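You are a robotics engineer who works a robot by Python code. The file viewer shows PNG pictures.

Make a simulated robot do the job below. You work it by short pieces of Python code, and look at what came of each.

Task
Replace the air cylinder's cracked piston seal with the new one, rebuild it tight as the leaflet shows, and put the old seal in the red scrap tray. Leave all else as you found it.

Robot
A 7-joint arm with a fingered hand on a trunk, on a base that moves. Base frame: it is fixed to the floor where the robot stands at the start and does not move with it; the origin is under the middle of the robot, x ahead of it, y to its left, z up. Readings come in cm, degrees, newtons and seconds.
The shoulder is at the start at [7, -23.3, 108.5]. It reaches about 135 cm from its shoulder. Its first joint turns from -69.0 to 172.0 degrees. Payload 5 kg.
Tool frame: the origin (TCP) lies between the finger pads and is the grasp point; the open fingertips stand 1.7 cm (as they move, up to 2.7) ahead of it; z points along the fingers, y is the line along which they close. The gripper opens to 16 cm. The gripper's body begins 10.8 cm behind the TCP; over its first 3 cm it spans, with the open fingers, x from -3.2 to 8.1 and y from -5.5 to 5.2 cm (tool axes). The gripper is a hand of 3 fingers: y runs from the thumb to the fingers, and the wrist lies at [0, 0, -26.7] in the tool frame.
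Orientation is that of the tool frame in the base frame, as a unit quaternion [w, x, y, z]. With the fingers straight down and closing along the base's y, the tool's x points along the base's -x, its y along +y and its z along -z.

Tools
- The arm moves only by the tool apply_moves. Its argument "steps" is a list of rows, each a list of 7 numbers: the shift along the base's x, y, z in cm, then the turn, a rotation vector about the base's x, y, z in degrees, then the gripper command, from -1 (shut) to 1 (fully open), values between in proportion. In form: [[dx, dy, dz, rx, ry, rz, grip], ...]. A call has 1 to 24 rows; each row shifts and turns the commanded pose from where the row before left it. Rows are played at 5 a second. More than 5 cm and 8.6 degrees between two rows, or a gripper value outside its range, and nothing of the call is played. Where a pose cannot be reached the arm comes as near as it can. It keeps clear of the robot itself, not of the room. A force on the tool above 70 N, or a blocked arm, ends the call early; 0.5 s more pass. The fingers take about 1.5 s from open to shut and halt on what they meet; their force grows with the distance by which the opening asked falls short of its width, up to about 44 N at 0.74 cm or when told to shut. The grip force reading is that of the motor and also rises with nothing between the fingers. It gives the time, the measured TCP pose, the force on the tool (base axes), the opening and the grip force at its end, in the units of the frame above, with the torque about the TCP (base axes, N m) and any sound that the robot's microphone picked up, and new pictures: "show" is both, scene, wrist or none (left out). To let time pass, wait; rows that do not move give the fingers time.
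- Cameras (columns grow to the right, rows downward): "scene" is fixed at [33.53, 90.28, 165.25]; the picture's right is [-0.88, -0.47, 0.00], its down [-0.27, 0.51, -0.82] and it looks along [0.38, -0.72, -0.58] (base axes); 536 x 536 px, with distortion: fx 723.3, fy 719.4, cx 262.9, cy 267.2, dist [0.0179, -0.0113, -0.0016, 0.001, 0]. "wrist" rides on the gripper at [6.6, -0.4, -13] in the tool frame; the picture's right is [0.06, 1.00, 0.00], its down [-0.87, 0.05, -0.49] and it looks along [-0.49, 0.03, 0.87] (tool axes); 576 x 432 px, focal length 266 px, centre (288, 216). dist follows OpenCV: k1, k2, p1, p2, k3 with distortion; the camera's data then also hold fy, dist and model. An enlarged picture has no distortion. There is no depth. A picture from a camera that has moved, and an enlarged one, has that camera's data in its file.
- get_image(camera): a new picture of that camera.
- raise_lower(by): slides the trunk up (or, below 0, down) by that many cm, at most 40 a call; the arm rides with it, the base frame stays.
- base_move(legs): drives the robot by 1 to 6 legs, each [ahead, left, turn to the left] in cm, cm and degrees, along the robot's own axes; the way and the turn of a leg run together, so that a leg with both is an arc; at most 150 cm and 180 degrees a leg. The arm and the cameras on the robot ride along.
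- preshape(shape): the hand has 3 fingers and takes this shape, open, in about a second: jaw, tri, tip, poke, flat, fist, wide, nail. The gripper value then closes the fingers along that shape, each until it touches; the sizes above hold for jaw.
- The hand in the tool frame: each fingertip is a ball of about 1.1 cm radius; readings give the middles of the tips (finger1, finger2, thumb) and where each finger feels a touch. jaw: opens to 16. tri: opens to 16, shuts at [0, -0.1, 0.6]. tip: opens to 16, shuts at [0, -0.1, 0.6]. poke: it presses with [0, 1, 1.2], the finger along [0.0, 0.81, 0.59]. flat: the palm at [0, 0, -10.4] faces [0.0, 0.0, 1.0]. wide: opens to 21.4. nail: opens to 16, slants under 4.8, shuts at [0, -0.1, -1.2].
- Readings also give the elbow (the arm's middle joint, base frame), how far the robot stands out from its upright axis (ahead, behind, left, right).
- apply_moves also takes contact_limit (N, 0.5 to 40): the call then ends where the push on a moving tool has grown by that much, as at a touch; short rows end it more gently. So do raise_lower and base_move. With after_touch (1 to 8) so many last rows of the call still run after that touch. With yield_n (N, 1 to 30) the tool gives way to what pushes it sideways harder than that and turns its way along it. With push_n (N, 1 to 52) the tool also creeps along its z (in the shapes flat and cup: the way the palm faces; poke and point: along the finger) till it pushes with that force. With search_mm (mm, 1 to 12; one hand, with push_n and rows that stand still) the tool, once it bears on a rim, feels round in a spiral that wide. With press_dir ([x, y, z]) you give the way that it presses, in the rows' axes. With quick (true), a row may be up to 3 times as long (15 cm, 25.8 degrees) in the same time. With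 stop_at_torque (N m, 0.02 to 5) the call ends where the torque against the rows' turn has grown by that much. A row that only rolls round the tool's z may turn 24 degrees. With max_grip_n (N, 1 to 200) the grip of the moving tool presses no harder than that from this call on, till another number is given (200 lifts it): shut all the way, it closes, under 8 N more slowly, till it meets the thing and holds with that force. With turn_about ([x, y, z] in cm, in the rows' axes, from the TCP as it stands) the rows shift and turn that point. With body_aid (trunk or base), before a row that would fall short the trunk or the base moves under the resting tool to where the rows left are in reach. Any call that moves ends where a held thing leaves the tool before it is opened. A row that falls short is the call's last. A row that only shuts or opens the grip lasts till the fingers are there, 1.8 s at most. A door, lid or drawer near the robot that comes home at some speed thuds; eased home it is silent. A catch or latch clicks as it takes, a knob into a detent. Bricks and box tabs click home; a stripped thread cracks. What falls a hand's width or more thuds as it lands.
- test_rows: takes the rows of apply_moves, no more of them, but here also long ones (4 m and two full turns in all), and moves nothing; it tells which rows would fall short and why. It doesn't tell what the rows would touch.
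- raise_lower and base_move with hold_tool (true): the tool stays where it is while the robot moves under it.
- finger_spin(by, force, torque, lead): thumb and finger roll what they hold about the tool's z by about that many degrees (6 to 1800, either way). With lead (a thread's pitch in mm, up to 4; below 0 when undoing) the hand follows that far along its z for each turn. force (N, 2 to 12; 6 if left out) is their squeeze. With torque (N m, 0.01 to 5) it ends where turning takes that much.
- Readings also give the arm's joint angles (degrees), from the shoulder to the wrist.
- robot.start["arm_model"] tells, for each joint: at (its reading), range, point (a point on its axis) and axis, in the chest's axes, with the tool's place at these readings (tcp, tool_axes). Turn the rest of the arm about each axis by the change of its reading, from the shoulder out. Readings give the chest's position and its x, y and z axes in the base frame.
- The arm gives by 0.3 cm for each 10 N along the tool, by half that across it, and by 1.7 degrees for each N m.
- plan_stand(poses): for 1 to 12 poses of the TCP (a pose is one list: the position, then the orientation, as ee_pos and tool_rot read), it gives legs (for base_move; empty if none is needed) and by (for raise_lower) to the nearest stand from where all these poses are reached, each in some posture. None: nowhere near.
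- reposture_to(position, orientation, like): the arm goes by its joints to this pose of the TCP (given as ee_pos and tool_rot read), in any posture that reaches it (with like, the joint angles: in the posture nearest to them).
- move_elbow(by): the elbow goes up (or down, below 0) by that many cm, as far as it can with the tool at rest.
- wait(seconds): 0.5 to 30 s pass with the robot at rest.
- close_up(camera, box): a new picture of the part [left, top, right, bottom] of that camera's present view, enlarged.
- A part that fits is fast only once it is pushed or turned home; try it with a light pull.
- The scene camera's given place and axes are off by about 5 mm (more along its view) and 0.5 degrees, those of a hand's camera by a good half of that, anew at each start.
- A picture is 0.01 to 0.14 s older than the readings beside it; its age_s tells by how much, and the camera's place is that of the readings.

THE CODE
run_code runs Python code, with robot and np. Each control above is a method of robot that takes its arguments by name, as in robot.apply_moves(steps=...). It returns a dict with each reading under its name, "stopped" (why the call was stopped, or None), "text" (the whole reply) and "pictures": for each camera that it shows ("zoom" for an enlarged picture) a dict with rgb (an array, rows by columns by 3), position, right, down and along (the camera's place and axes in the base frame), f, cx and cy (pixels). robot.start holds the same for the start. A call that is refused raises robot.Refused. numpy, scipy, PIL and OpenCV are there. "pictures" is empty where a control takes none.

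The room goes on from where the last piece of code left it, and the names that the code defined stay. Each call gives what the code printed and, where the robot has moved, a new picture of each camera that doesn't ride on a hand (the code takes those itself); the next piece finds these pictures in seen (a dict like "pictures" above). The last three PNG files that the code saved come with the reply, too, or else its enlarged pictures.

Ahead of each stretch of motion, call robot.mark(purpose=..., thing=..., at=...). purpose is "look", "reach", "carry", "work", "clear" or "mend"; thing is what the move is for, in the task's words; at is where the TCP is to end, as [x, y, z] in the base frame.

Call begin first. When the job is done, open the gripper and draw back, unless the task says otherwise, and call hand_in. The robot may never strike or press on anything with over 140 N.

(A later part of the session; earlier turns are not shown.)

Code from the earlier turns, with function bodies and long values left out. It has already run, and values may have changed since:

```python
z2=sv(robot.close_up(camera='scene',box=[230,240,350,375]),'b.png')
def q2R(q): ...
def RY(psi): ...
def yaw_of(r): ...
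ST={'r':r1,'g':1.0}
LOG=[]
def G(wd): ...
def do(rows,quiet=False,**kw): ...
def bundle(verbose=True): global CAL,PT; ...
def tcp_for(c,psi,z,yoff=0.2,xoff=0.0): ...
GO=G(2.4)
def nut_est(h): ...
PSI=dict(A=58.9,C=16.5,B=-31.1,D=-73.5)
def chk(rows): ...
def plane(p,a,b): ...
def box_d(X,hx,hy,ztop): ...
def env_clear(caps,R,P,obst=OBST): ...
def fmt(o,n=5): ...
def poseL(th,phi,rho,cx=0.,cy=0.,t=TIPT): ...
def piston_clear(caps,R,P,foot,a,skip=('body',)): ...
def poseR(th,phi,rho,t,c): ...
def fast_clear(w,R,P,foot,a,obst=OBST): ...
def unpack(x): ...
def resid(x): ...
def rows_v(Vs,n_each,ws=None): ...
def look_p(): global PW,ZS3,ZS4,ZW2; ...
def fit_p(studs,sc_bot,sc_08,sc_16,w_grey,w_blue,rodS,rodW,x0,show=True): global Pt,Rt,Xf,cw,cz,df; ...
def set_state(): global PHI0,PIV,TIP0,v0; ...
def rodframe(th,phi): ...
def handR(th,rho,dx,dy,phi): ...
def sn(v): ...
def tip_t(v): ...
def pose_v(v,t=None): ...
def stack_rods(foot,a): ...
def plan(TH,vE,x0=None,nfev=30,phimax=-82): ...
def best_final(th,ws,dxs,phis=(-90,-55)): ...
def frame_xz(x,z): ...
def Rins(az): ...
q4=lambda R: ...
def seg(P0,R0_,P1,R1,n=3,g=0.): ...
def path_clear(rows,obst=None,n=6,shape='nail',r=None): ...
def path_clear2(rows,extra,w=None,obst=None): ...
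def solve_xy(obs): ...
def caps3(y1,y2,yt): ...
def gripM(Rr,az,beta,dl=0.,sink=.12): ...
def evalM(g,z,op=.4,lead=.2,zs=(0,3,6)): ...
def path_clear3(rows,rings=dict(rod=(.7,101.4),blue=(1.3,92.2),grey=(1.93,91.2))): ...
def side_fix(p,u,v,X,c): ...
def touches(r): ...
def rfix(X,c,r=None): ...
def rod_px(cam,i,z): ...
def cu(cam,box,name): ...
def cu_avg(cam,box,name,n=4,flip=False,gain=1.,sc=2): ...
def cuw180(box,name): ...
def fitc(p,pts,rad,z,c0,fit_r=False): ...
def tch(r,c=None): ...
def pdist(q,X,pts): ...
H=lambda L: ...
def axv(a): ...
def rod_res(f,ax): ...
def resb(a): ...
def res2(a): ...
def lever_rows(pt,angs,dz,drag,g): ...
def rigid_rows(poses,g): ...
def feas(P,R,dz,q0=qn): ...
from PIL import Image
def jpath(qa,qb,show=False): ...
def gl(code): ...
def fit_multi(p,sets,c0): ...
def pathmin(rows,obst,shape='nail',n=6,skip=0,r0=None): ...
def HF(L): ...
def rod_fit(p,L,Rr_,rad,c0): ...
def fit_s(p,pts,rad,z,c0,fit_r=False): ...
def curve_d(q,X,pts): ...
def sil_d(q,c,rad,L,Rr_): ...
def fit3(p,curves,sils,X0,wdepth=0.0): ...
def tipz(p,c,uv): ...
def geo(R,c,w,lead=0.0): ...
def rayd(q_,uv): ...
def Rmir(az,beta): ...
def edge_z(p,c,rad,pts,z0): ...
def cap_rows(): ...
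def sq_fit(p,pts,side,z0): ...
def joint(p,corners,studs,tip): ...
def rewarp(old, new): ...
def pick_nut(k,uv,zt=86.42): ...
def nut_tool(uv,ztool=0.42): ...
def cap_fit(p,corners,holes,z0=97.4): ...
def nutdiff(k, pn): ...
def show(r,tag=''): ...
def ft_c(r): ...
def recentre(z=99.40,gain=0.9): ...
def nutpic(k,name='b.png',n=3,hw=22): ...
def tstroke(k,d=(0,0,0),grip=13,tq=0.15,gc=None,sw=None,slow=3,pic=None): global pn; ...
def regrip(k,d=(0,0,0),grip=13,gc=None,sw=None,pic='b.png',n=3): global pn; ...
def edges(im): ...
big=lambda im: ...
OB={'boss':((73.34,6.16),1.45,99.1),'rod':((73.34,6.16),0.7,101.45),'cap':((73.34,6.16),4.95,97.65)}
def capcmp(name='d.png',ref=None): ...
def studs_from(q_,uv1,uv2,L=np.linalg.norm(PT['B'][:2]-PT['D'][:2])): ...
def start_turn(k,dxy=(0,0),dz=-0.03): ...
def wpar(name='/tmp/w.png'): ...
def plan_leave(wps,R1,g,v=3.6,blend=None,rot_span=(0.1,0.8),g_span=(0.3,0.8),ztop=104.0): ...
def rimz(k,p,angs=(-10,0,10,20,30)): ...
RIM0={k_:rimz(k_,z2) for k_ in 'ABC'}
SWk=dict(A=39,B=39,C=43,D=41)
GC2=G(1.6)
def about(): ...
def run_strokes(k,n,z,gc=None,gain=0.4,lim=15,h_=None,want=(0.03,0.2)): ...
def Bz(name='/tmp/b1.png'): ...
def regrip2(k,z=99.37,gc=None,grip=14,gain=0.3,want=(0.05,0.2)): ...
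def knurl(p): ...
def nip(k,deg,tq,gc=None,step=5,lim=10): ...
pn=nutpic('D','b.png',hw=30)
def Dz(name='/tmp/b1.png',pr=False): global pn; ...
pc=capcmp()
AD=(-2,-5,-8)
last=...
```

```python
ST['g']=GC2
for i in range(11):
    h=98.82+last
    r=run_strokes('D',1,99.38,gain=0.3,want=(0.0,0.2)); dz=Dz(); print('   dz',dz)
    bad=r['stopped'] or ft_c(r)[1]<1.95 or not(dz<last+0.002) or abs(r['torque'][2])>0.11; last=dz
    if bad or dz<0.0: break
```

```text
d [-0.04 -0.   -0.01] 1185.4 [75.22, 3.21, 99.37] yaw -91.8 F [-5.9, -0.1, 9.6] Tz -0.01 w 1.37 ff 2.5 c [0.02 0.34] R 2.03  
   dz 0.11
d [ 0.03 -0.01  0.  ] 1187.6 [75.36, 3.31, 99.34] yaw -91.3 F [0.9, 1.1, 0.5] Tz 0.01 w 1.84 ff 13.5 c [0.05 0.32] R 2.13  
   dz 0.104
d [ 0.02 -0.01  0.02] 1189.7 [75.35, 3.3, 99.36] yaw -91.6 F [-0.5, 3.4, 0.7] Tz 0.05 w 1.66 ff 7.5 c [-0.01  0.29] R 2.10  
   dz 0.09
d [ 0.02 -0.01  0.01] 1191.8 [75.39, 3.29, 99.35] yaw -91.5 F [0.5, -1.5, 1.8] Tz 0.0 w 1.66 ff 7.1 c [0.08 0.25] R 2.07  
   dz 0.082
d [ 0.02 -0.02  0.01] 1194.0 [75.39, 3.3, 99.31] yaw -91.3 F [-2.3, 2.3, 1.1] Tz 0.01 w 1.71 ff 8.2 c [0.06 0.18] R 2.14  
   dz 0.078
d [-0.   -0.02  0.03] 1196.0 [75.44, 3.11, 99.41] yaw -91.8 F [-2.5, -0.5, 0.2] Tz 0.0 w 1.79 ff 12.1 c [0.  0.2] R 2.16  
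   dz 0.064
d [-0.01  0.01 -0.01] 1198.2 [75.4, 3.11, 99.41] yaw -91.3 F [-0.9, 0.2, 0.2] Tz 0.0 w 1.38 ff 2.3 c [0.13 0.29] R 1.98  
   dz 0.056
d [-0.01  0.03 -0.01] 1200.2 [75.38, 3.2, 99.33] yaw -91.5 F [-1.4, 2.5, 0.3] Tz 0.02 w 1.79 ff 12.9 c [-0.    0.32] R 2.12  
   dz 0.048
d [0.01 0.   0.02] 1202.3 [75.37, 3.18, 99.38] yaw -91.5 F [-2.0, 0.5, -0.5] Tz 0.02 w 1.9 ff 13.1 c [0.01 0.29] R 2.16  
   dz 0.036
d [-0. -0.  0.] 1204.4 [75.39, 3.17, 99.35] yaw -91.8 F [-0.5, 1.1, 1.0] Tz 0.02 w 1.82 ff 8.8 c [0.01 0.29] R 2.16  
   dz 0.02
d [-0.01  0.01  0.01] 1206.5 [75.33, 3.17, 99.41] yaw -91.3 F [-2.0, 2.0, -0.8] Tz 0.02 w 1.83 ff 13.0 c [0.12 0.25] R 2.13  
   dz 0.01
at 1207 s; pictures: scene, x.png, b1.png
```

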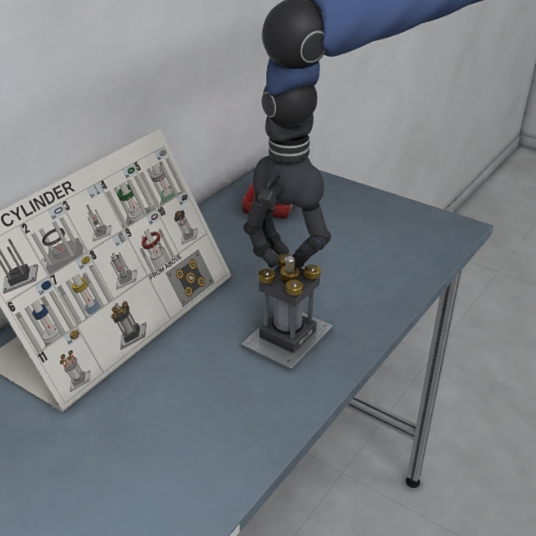

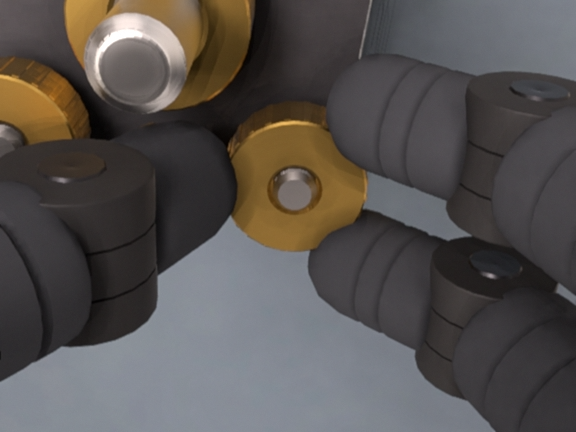

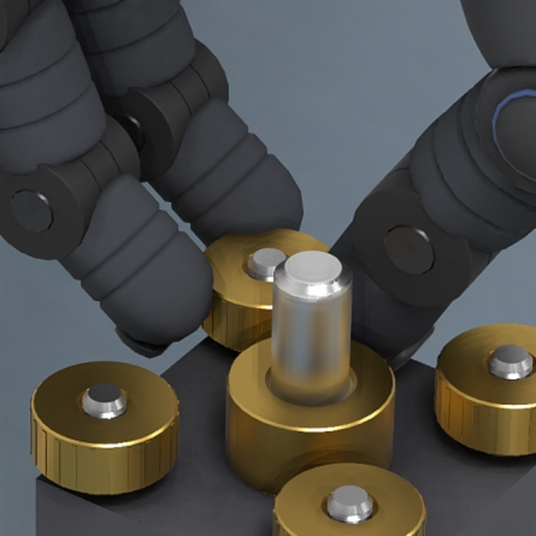

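```python
def tighten(k,meas,nmax=3,T=0.2,z=99.35,grip=14,gc=None,want=(0.0,0.2),floor=-0.05):
    for s_ in range(nmax):
        r=regrip2(k,z=z,grip=grip,gc=gc,want=want)
        if r['stopped']: return 'stop'
        for i in range(2):
            r=nip(k,SWk[k]/2,max(0.06,T+0.02-max(0,ST['r']['torque'][2])),gc=gc,step=6.5,lim=12); 
            if r['stopped'] or r['torque'][2]>T-0.02: print('   dz',meas()); return 'torque' 
        dz=meas(); print('   dz',dz)
        if dz<floor: return 'floor'
    return 'more'
print(tighten('D',Dz,nmax=3))
pc=capcmp()
for k_ in 'ABC': print(k_,np.round(rimz(k_,pc)-RIM0[k_],3))
```

```text
grip 1208.2 [75.41, 2.95, 99.47] yaw -52.6 F [0.2, -0.5, -0.1] Tz 0.01 w 2.0 ff 10.2 c [0.01 0.32] R 2.15  
turn 1209.3 [75.42, 3.14, 99.49] yaw -72.3 F [-0.5, -2.4, -0.1] Tz 0.02 w 1.87 ff 11.0 c [0.01 0.27] R 2.19  
turn 1210.4 [75.4, 3.18, 99.5] yaw -91.3 F [-1.9, -1.0, 0.3] Tz 0.03 w 1.87 ff 14.0 c [0.03 0.26] R 2.18  
   dz 0.0
grip 1211.9 [75.47, 3.12, 99.3] yaw -52.6 F [-0.4, -1.7, 0.7] Tz 0.05 w 1.79 ff 12.8 c [-0.01  0.22] R 2.14  
turn 1213.0 [75.44, 3.17, 99.3] yaw -72.3 F [-1.9, 2.0, 2.5] Tz 0.03 w 1.79 ff 8.3 c [0.04 0.24] R 2.16  
turn 1214.0 [75.36, 3.18, 99.31] yaw -91.4 F [-1.8, 2.6, 1.3] Tz 0.03 w 1.74 ff 8.5 c [0.03 0.24] R 2.16  
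   dz -0.014
grip 1215.5 [75.4, 2.98, 99.28] yaw -52.5 F [-2.0, -1.0, 0.3] Tz -0.04 w 1.72 ff 11.5 c [0.12 0.3 ] R 1.92  
turn 1216.6 [75.48, 3.21, 99.3] yaw -72.6 F [-0.1, 0.2, -0.2] Tz -0.03 w 1.51 ff 1.3 c [0.05 0.24] R 2.01  
turn 1217.4 [75.46, 3.21, 99.31] yaw -72.8 F [-0.3, -0.1, 0.2] Tz -0.02 w 1.58 ff 0.9 c [0.06 0.24] R 2.08 stopped in row 2: the force on the tool chang 
   dz -0.014
torque
A [-0.024 -0.02  -0.022 -0.02  -0.024]
B [-0.03  -0.024 -0.022 -0.028 -0.028]
C [-0.008 -0.008 -0.002  0.    -0.006]
at 1217 s; pictures: scene, b1.png, b0.png, d.png
```

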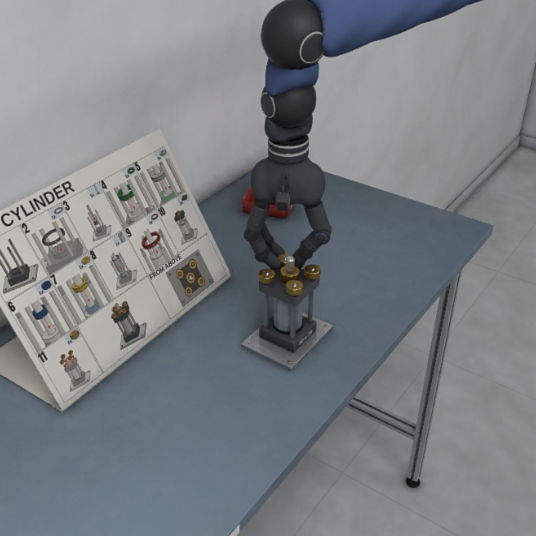

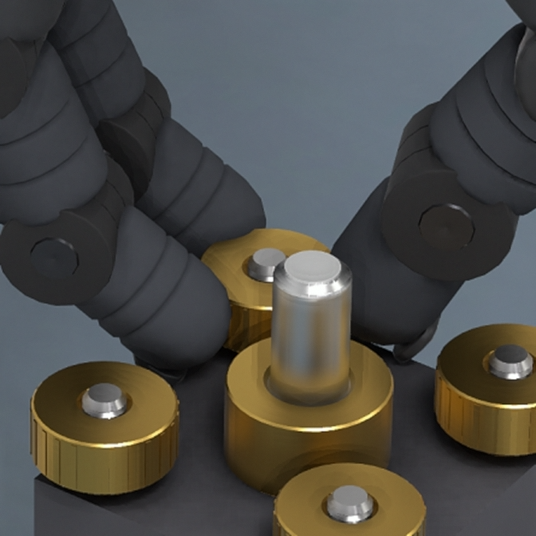

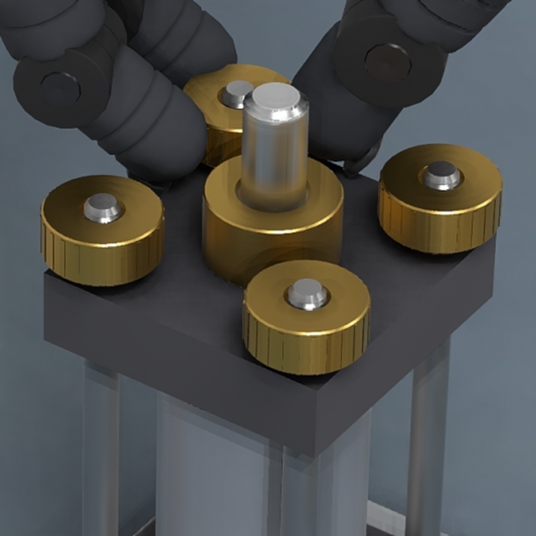

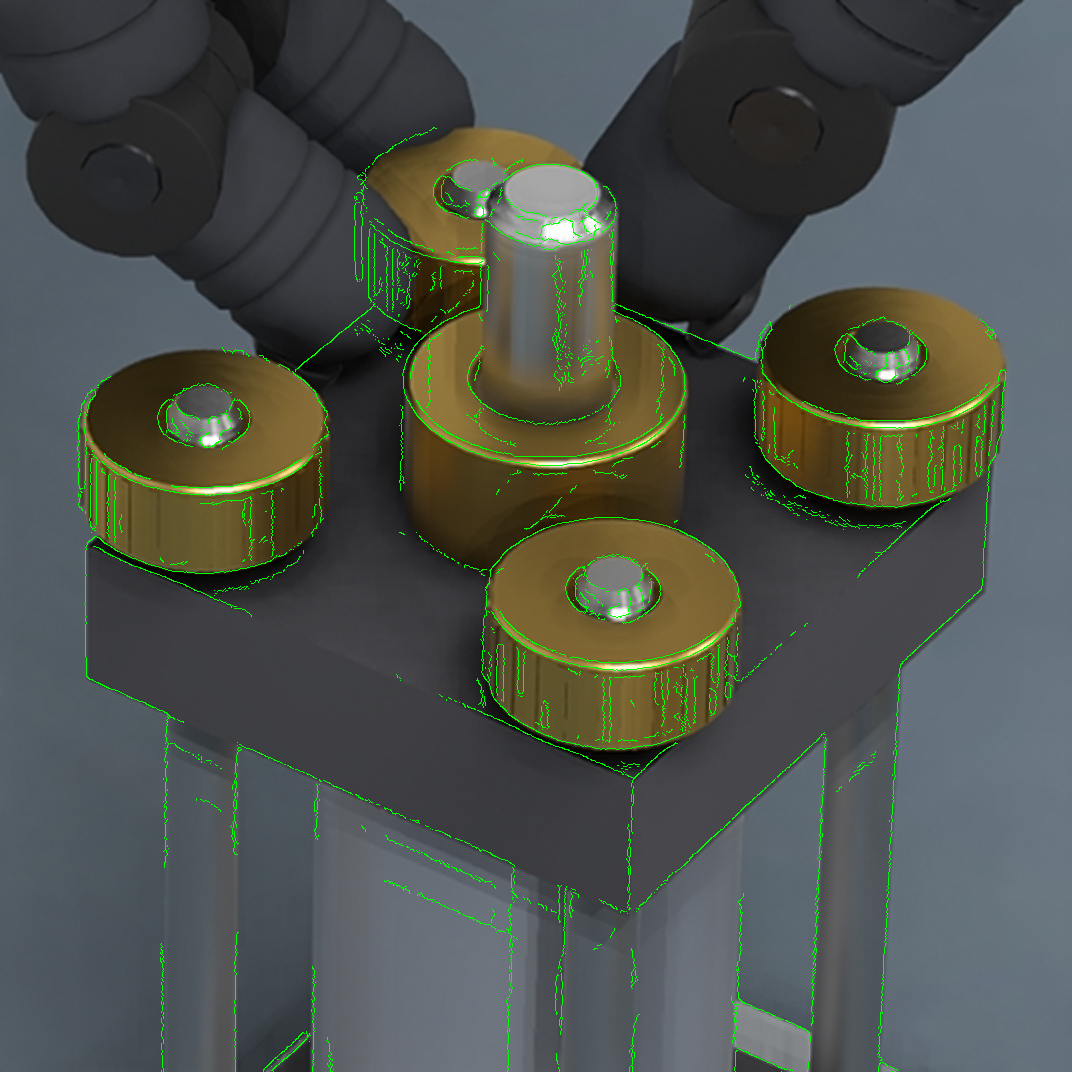

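```python
def regrip2(k,z=99.37,gc=None,grip=14,gain=0.3,want=(0.05,0.2),dzgain=0.4):
    gc=GC2 if gc is None else gc; sw=SWk[k]; r=ST['r']; d=np.zeros(3)
    e,al=nut_est(98.82); es=list(al)+[ft_c(r)[0]]
    err=np.clip(np.mean(es,0)-np.array(want),-.2,.2)*gain; d=q2R(r['tool_rot']).apply([*err,0])
    d[2]=float(np.clip(dzgain*(z-r['ee_pos'][2]),-0.1,0.1))
    a=(PSI[k]+sw/2-yaw_of(r)+180)%360-180
    f=[.3,.42,.28] if a>30 else ([.5,.5] if a>14 else [1])
    rows=[[0,0,0,0,0,-0.5,GO]]+[[*(d*x),0,0,(a+1.0)*x,GO] for x in f]+[[0,0,0,0,0,-0.5,gc]]
    r=do(rows,quiet=True,turn_about=about(),contact_limit=30,max_grip_n=grip); show(r,'grip'); return r
def tighten(k,meas,nmax=3,T=0.2,z=99.42,grip=14,gc=None,want=(0.0,0.2),floor=-0.06,dzgain=0.4):
    for s_ in range(nmax):
        r=regrip2(k,z=z,grip=grip,gc=gc,want=want,dzgain=dzgain)
        if r['stopped']: return 'stop'
        for i in range(2):
            r=nip(k,SWk[k]/2,max(0.06,T+0.02-max(0,ST['r']['torque'][2])),gc=gc,step=6.5,lim=15); 
            if r['stopped'] or r['torque'][2]>T-0.02: print('   dz',meas()); return r['stopped'] or 'torque' 
            if r['finger_force']<4: break
        dz=meas(); print('   dz',dz)
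        if dz<floor: return 'floor'
    return 'more'
print(tighten('D',Dz,nmax=2,dzgain=0.7))
pc=capcmp('/tmp/d.png')
for k_ in 'ABC': print(k_,np.round(rimz(k_,pc)-RIM0[k_],3))
pa=cu_avg('wrist',[228,120,348,210],'w.png',n=2); pa['r']=ST['r']
```

```text
grip 1218.7 [75.44, 3.19, 99.38] yaw -52.2 F [-1.8, -0.3, 0.4] Tz -0.02 w 1.95 ff 13.9 c [0.03 0.18] R 2.24  
turn 1219.7 [75.39, 3.2, 99.37] yaw -72.0 F [-2.0, 1.3, 0.3] Tz 0.09 w 1.77 ff 9.1 c [0.03 0.25] R 2.20  
turn 1220.8 [75.45, 3.29, 99.39] yaw -91.5 F [-0.7, 4.3, 0.0] Tz 0.1 w 1.82 ff 12.2 c [-0.01  0.23] R 2.18  
   dz -0.024
grip 1222.7 [75.38, 3.02, 99.49] yaw -52.6 F [0.3, 0.5, 0.2] Tz 0.03 w 1.94 ff 13.5 c [0.02 0.23] R 2.18  
turn 1223.7 [75.41, 3.2, 99.41] yaw -71.9 F [-0.8, 2.2, 1.6] Tz 0.1 w 1.85 ff 13.9 c [-0.09  0.27] R 2.12  
turn 1224.7 [75.42, 3.24, 99.4] yaw -91.3 F [-2.3, 3.9, 3.0] Tz 0.1 w 1.85 ff 13.8 c [0.08 0.25] R 2.14  
   dz -0.032
more
A [-0.024 -0.018 -0.02  -0.018 -0.022]
B [-0.03  -0.022 -0.022 -0.028 -0.028]
C [-0.01  -0.008 -0.004 -0.002 -0.008]
at 1225 s; pictures: scene, b0.png, d.png, w.png
```

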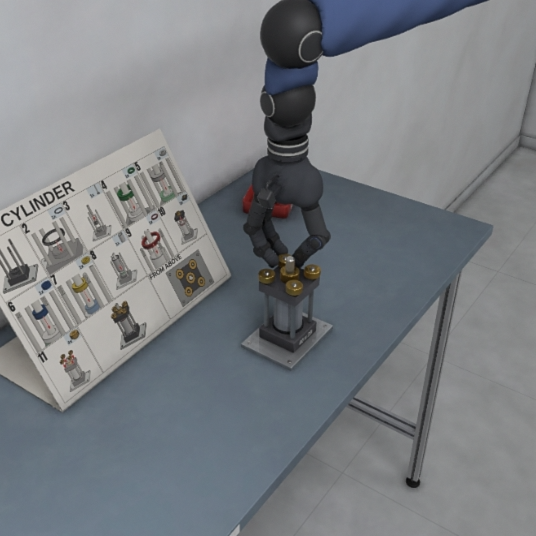

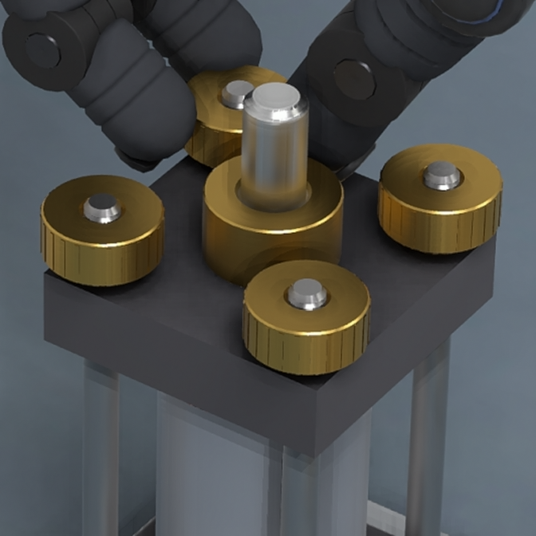

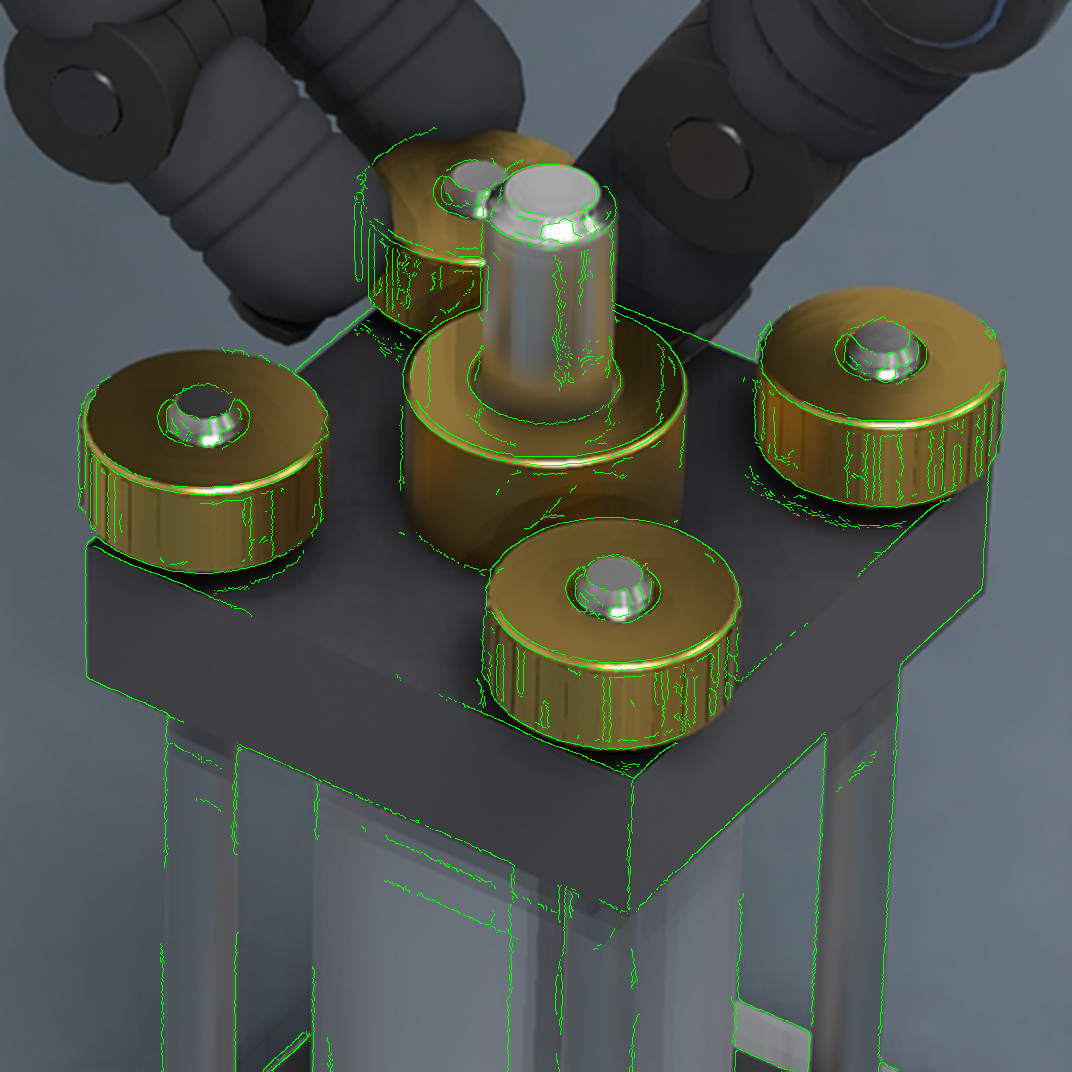

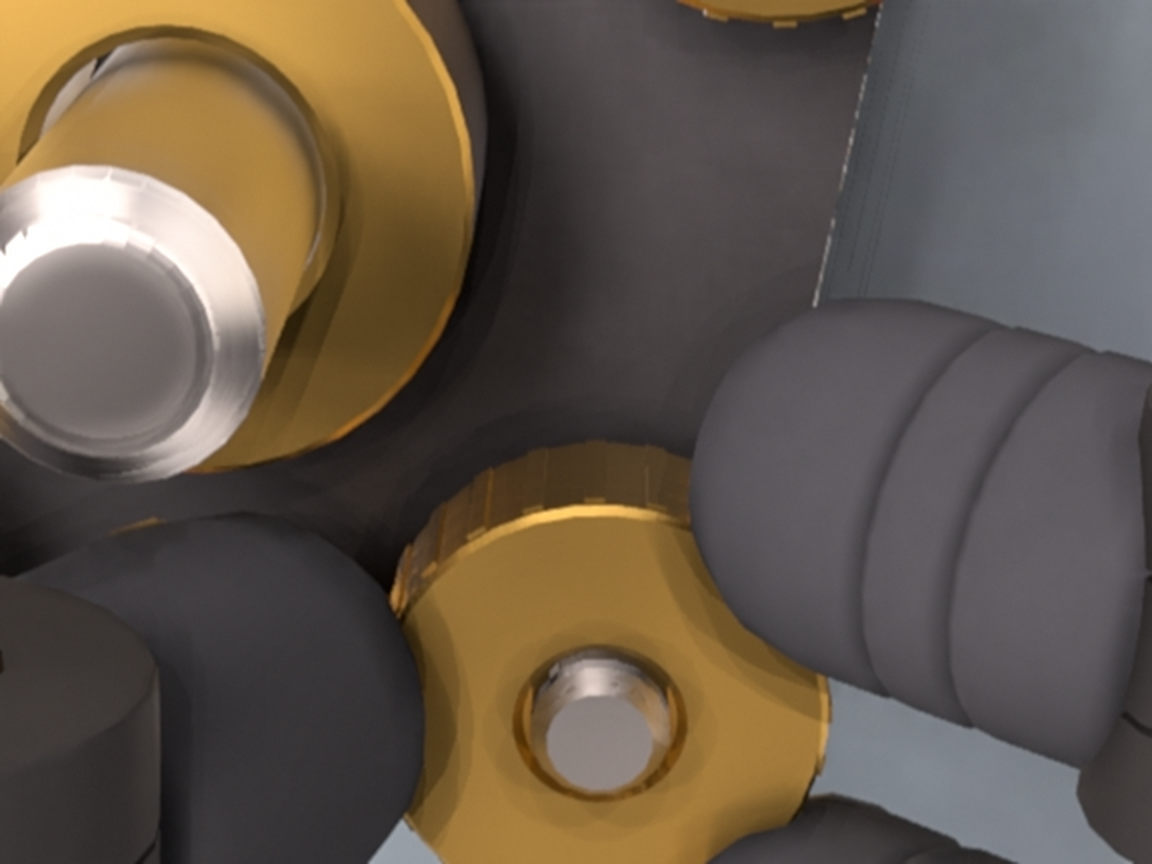

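```python
print(tighten('D',Dz,nmax=2,T=0.2,grip=15,gc=G(1.55)))
print([ (r['time'],r.get('heard')) for r in LOG if r.get('heard')])
pc=capcmp()
for k_ in 'ABC': print(k_,np.round(rimz(k_,pc)-RIM0[k_],3))
```

```text
grip 1226.8 [75.36, 2.96, 99.42] yaw -53.0 F [2.1, -0.3, 0.2] Tz -0.01 w 1.88 ff 15.2 c [0.16 0.39] R 2.14  
turn 1227.9 [75.36, 2.98, 99.57] yaw -72.0 F [-1.5, -0.9, -0.1] Tz 0.14 w 1.73 ff 13.3 c [0.11 0.35] R 2.09  
turn 1229.0 [75.36, 3.23, 99.57] yaw -91.6 F [-2.1, 2.3, 1.5] Tz 0.07 w 1.78 ff 13.1 c [0.03 0.25] R 2.10  
   dz -0.034
grip 1230.5 [75.3, 2.96, 99.37] yaw -52.6 F [-0.4, -0.1, 0.5] Tz 0.02 w 1.84 ff 13.2 c [0.08 0.36] R 2.14  
turn 1231.7 [75.35, 3.18, 99.47] yaw -71.9 F [-1.6, 0.7, 0.8] Tz 0.08 w 1.76 ff 11.1 c [0.12 0.33] R 2.11  
turn 1232.8 [75.32, 3.26, 99.43] yaw -91.6 F [0.8, 4.2, 0.2] Tz 0.13 w 1.64 ff 7.7 c [0.07 0.25] R 2.14  
   dz -0.034
more
[(90.5, 'thud'), (620.0, 'pop'), (778.6, 'snap')]
A [-0.024 -0.018 -0.02  -0.018 -0.022]
B [-0.03  -0.022 -0.022 -0.028 -0.028]
C [-0.01  -0.008 -0.004 -0.002 -0.008]
at 1233 s; pictures: scene, b1.png, b0.png, d.png
```

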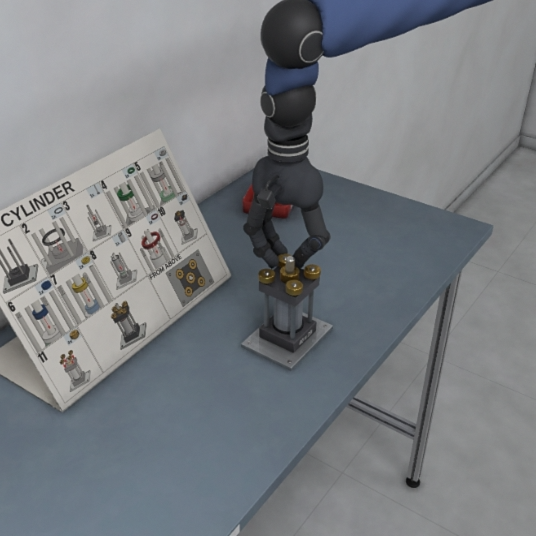

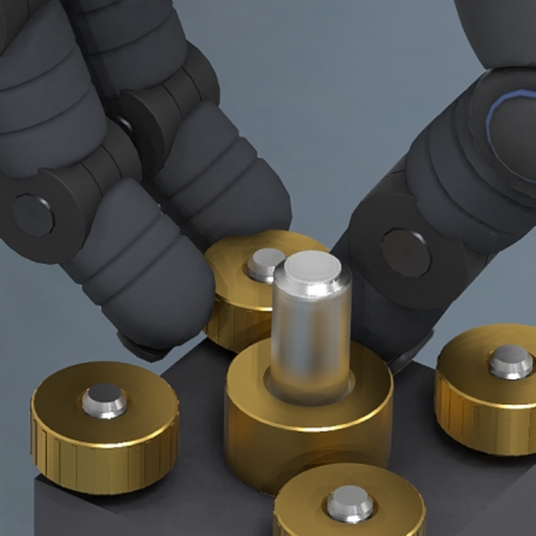

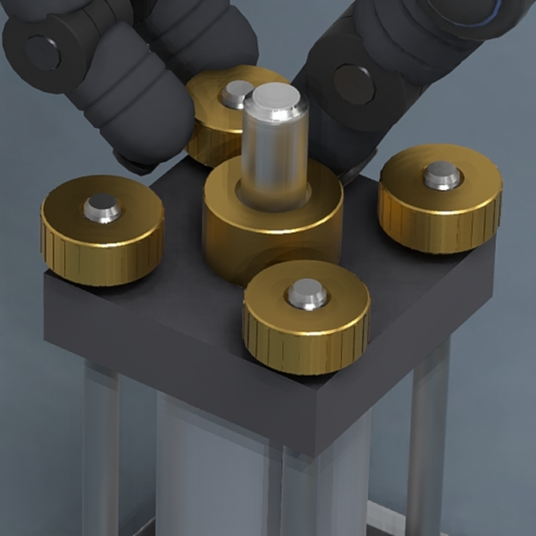

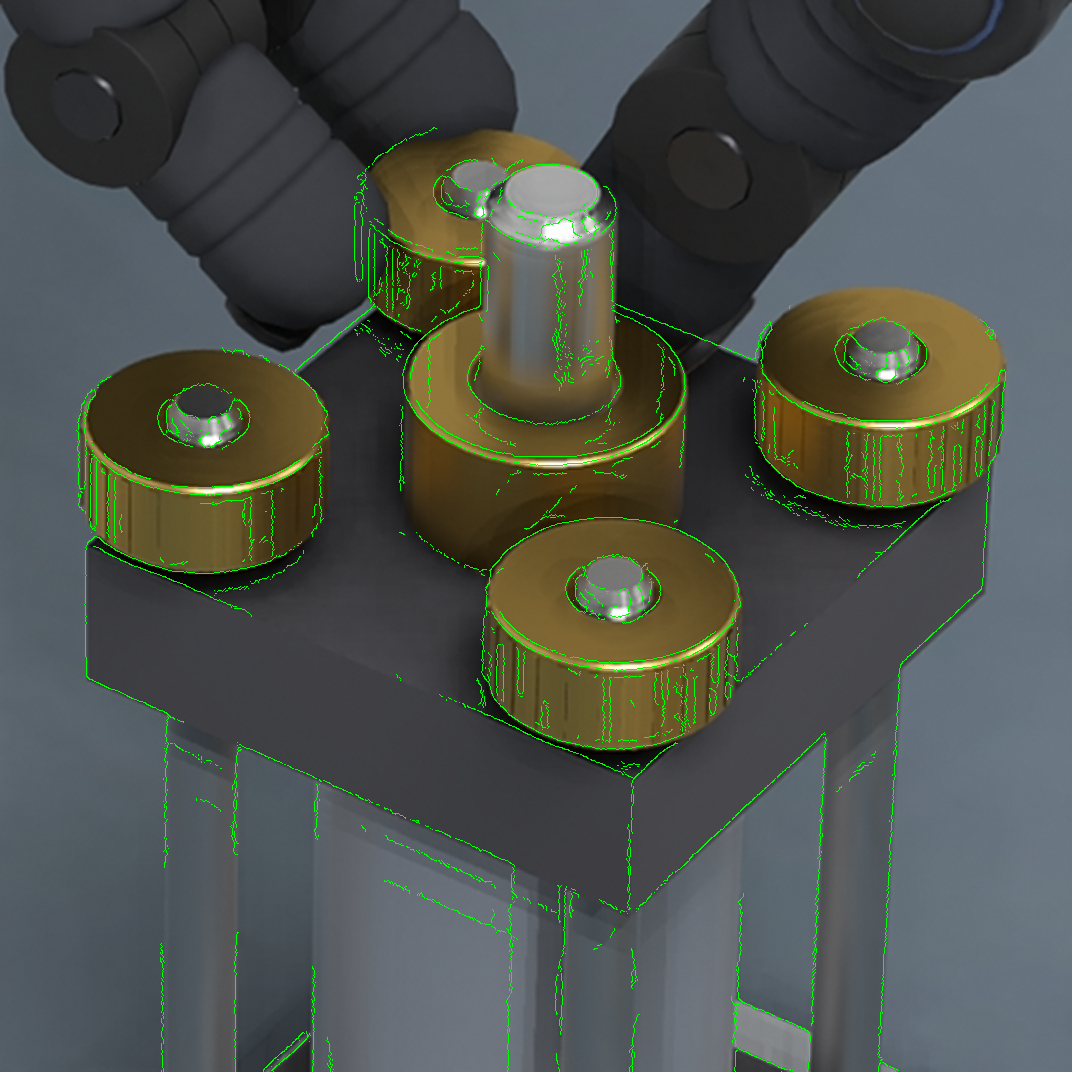

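```python
pa0=cu_avg('wrist',[258,155,318,200],'/tmp/w.png',n=3); s0=nutpic('D','/tmp/s0.png',n=4,hw=12)
r=nip('D',4,0.15,gc=G(1.55),step=2)
pa1=cu_avg('wrist',[258,155,318,200],'/tmp/w.png',n=3); s1=nutpic('D','/tmp/s1.png',n=4,hw=12)
gm=lambda im:np.clip(255*(im/255.)**0.6,0,255).astype(np.uint8)
I=np.vstack([gm(pa0['rgb'][80:260]),gm(pa1['rgb'][80:260])]); Image.fromarray(I).resize((I.shape[1]*2,I.shape[0]*2),Image.LANCZOS).save('c.png')
I=np.vstack([gm(s0['rgb'][250:450,80:330]),gm(s1['rgb'][250:450,80:330])]); Image.fromarray(I).resize((I.shape[1]*3,I.shape[0]*3),Image.LANCZOS).save('d.png')
```

```text
turn 1233.7 [75.33, 3.11, 99.34] yaw -95.7 F [-2.8, -0.2, 1.2] Tz 0.04 w 1.76 ff 12.8 c [0.18 0.25] R 2.14
at 1234 s; pictures: scene, s1.png, c.png, d.png
```

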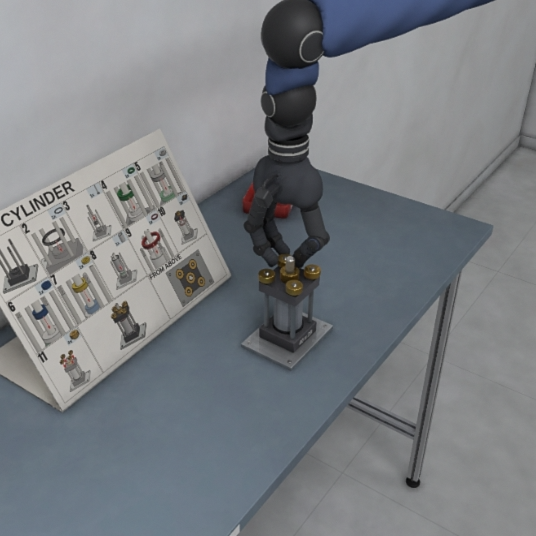

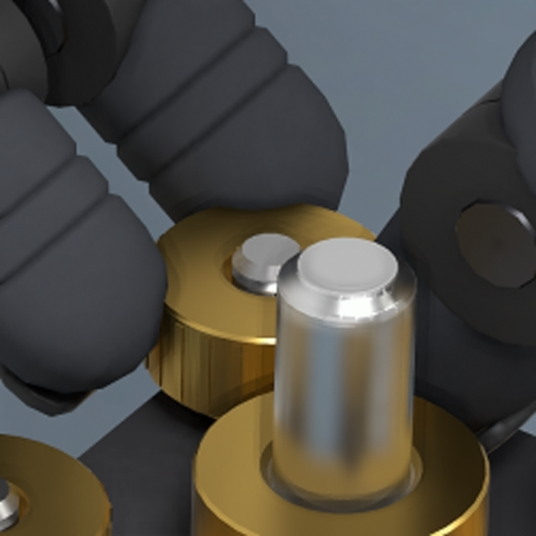

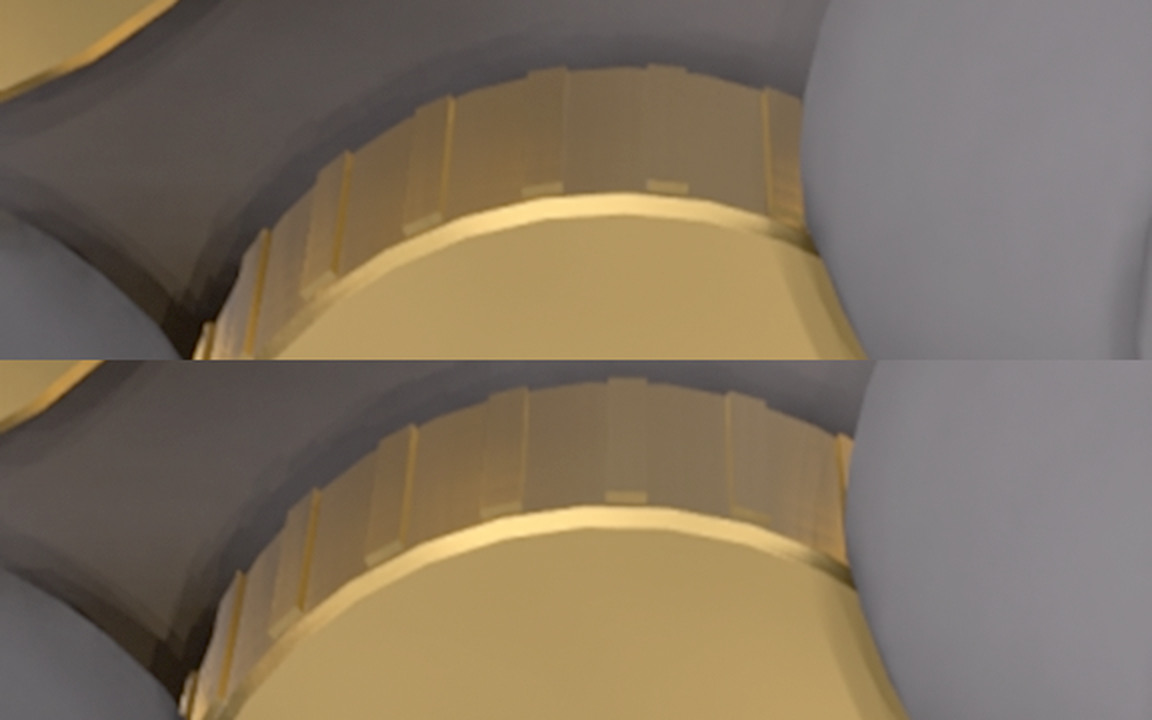

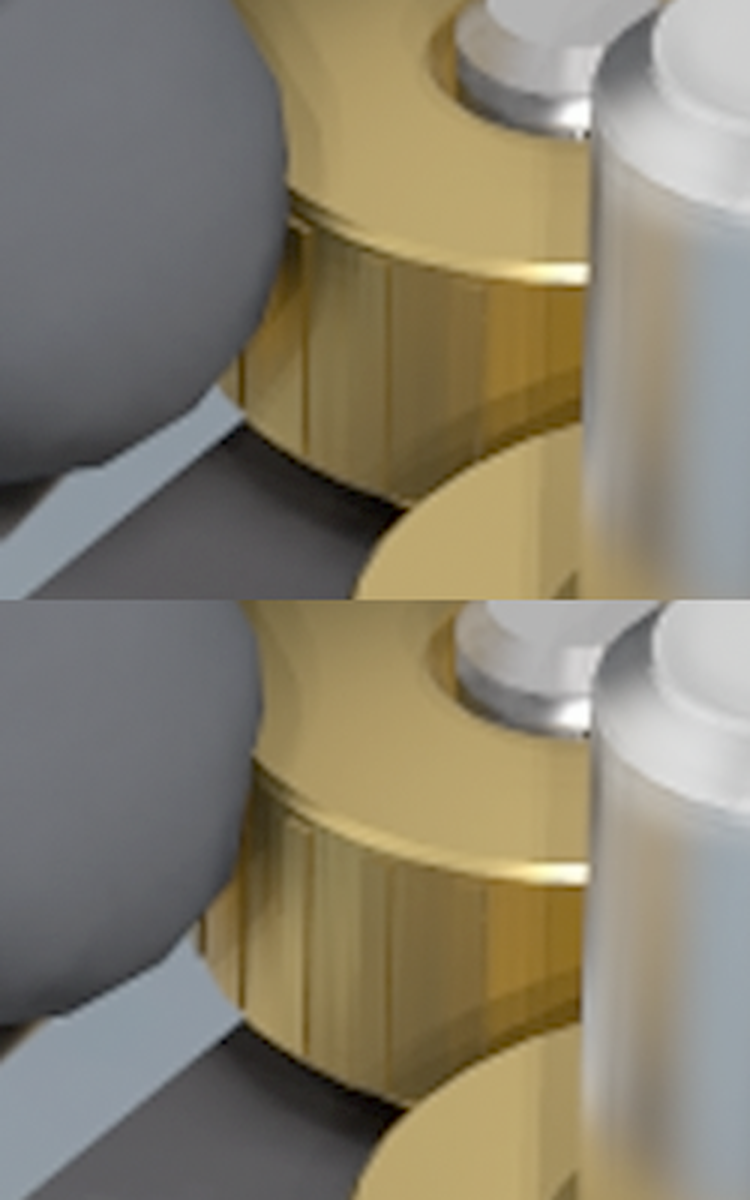

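```python
GT=G(1.3)
r=regrip2('D',z=99.40,grip=24,gc=GT,want=(0.0,0.2))
s0=nutpic('D','/tmp/s0.png',n=3,hw=12)
for i in range(2):
    r=nip('D',12,max(0.06,0.22-max(0,ST['r']['torque'][2])),gc=GT,step=4,lim=15); print('   dz',Dz())
    if r['stopped'] or r['torque'][2]>0.2 or r['finger_force']<6: break
s1=nutpic('D','/tmp/s1.png',n=3,hw=12)
I=np.vstack([gm(s0['rgb'][250:450,80:330]),gm(s1['rgb'][250:450,80:330])]); Image.fromarray(I).resize((I.shape[1]*3,I.shape[0]*3),Image.LANCZOS).save('d.png')
```

```text
grip 1235.2 [75.38, 3.01, 99.42] yaw -52.5 F [0.3, -0.6, 0.5] Tz 0.03 w 1.94 ff 16.5 c [0.06 0.33] R 2.16  
turn 1236.3 [75.34, 3.09, 99.39] yaw -64.4 F [-4.2, 6.1, 0.5] Tz 0.16 w 1.77 ff 23.7 c [-0.04  0.32] R 2.15  
   dz -0.034
turn 1237.4 [75.35, 3.04, 99.43] yaw -76.4 F [-2.9, -0.7, 0.6] Tz 0.16 w 1.76 ff 24.2 c [0.07 0.25] R 2.08  
   dz -0.034
at 1237 s; pictures: scene, b1.png, s1.png, d.png
```

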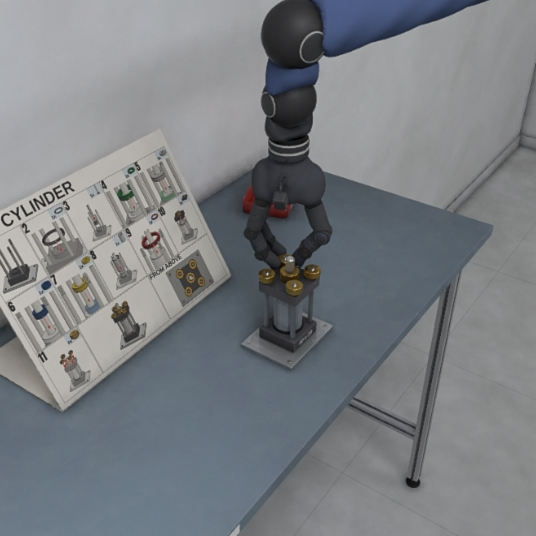

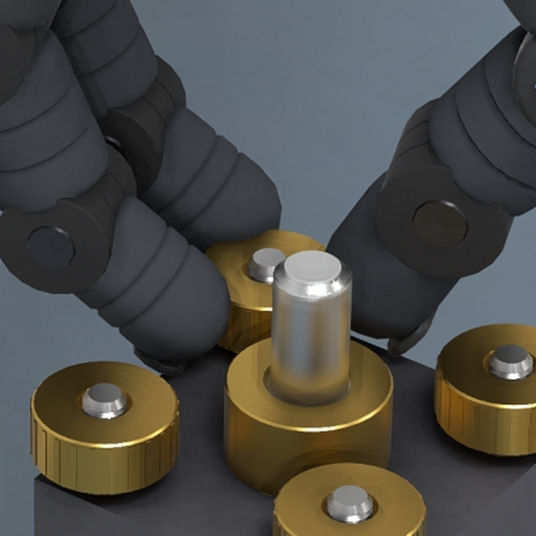

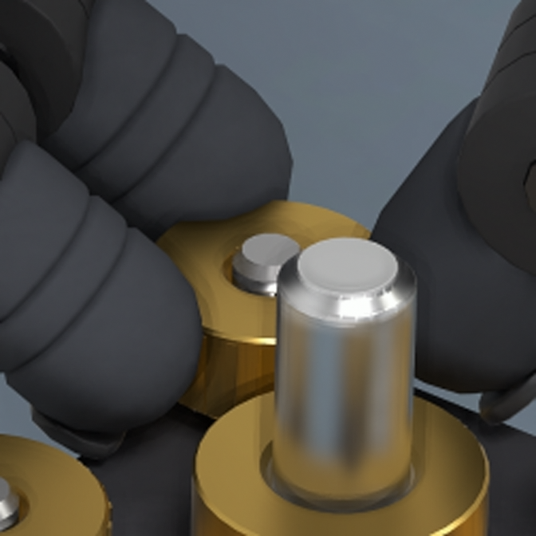

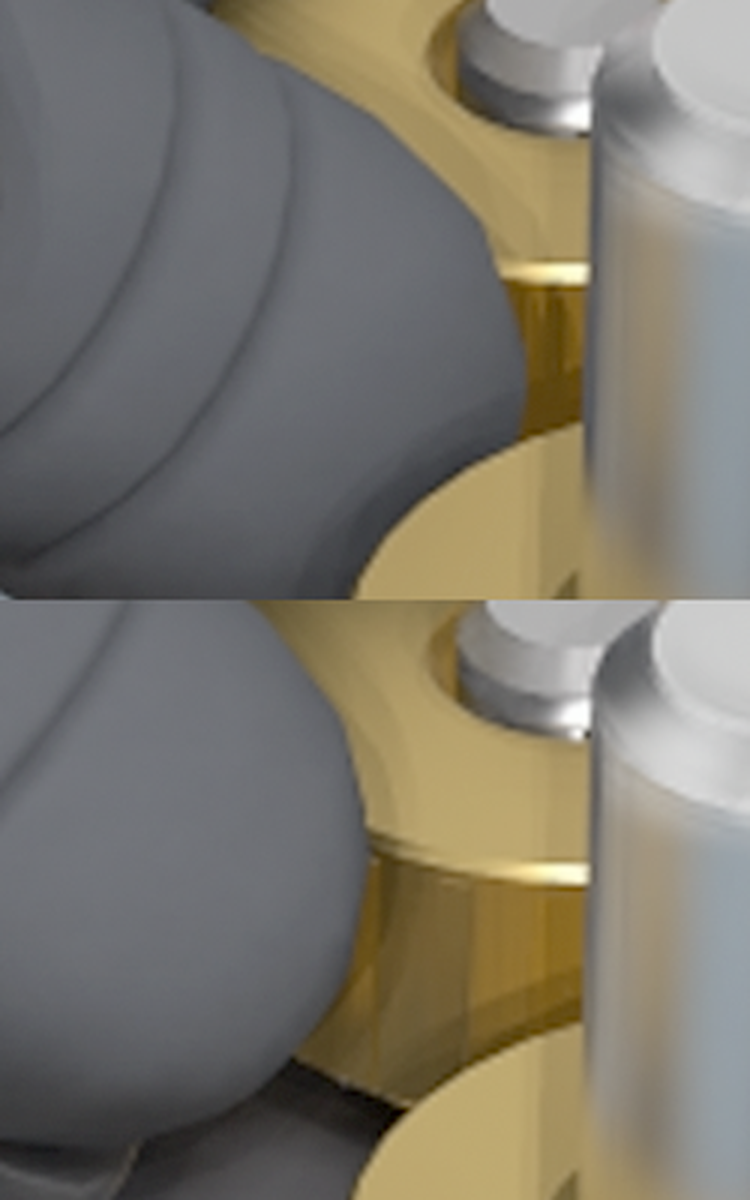

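```python
OB['nutD']=(tuple(PT['D'][:2]),1.32,98.83)
FC=dict(A=(70.50,3.97),B=(71.12,9.10),C=(76.34,8.40),D=(75.62,3.24))
def hop(k,psi,zt=104.2):
    tg=tcp_for(FC[k],psi,100.9,yoff=0.22,xoff=0.03)
    rows=plan_leave([[tg[0],tg[1],zt],tg],RY(psi),GO,v=2.6,blend=[1.3,1.3],rot_span=(0.12,0.85),ztop=zt)
    return rows,tg
rows,tg=hop('B',-18)
dn=[[0,0,-0.55,0,0,0,GO],[0,0,-0.45,0,0,0,GO],[0,0,-0.3,0,0,0,GO],[0,0,-0.2,0,0,0,GO]]
print(len(rows),chk(rows+dn)); print(pathmin(rows,OB,shape='tip',skip=3)); print(pathmin(rows+dn,OB,shape='tip',skip=len(rows)))
```

```text
16 True
nutA=0.86@15(tn) nutB=0.90@15(f1n) boss=1.03@15(td) nutD=1.16@3(f1n) rod=1.21@14(td) studB=1.47@15(td)
nutB=0.18@19(td) nutA=0.19@19(td) cap=0.21@19(f2n) boss=0.46@19(td) A=0.93@19(td) B=1.10@19(td)
at 1237 s; pictures: scene
```

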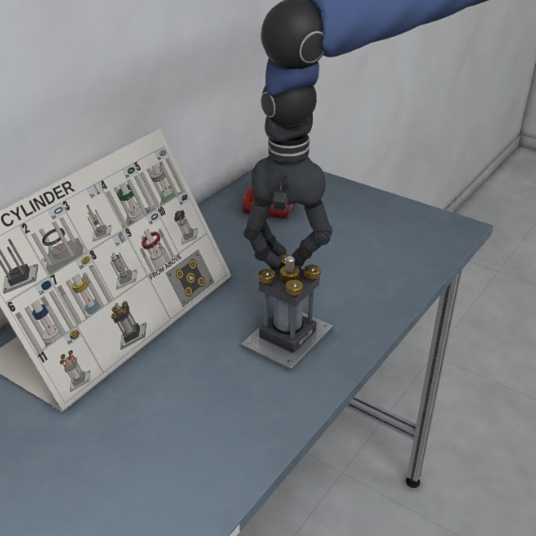

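```python
robot.mark(purpose="clear",thing="nut",at=[75.4,3.1,101.2])
r=do(rows[:2],quiet=True)
robot.mark(purpose="reach",thing="nut",at=[round(tg[0],1),round(tg[1],1),99.4])
r=do(rows[2:],quiet=True); show(r)
pa=cu_avg('wrist',[228,120,348,210],'w.png',n=2); pa['r']=ST['r']
pc=capcmp()
def allz(p): return {k_:np.round(rimz(k_,p,AD if k_=='D' else (-10,0,10,20,30))-RIM0[k_],3).tolist() for k_ in 'ABCD'}
print(allz(pc))
```

```text
1241.9 [71.05, 9.04, 100.91] yaw -18.3 F [0.1, -0.2, -0.8] Tz -0.02 w 2.33 ff 0.0 c [0.   0.13] R 2.57  
{'A': [0.516, 0.524, -0.022, -0.016, -0.02], 'B': [0.008, 0.446, 0.544, 0.55, 0.558], 'C': [0.334, 0.51, -0.214, 0.438, 0.362], 'D': [0.518, 0.518, 0.516]}
at 1242 s; pictures: scene, w.png, b0.png, d.png
```

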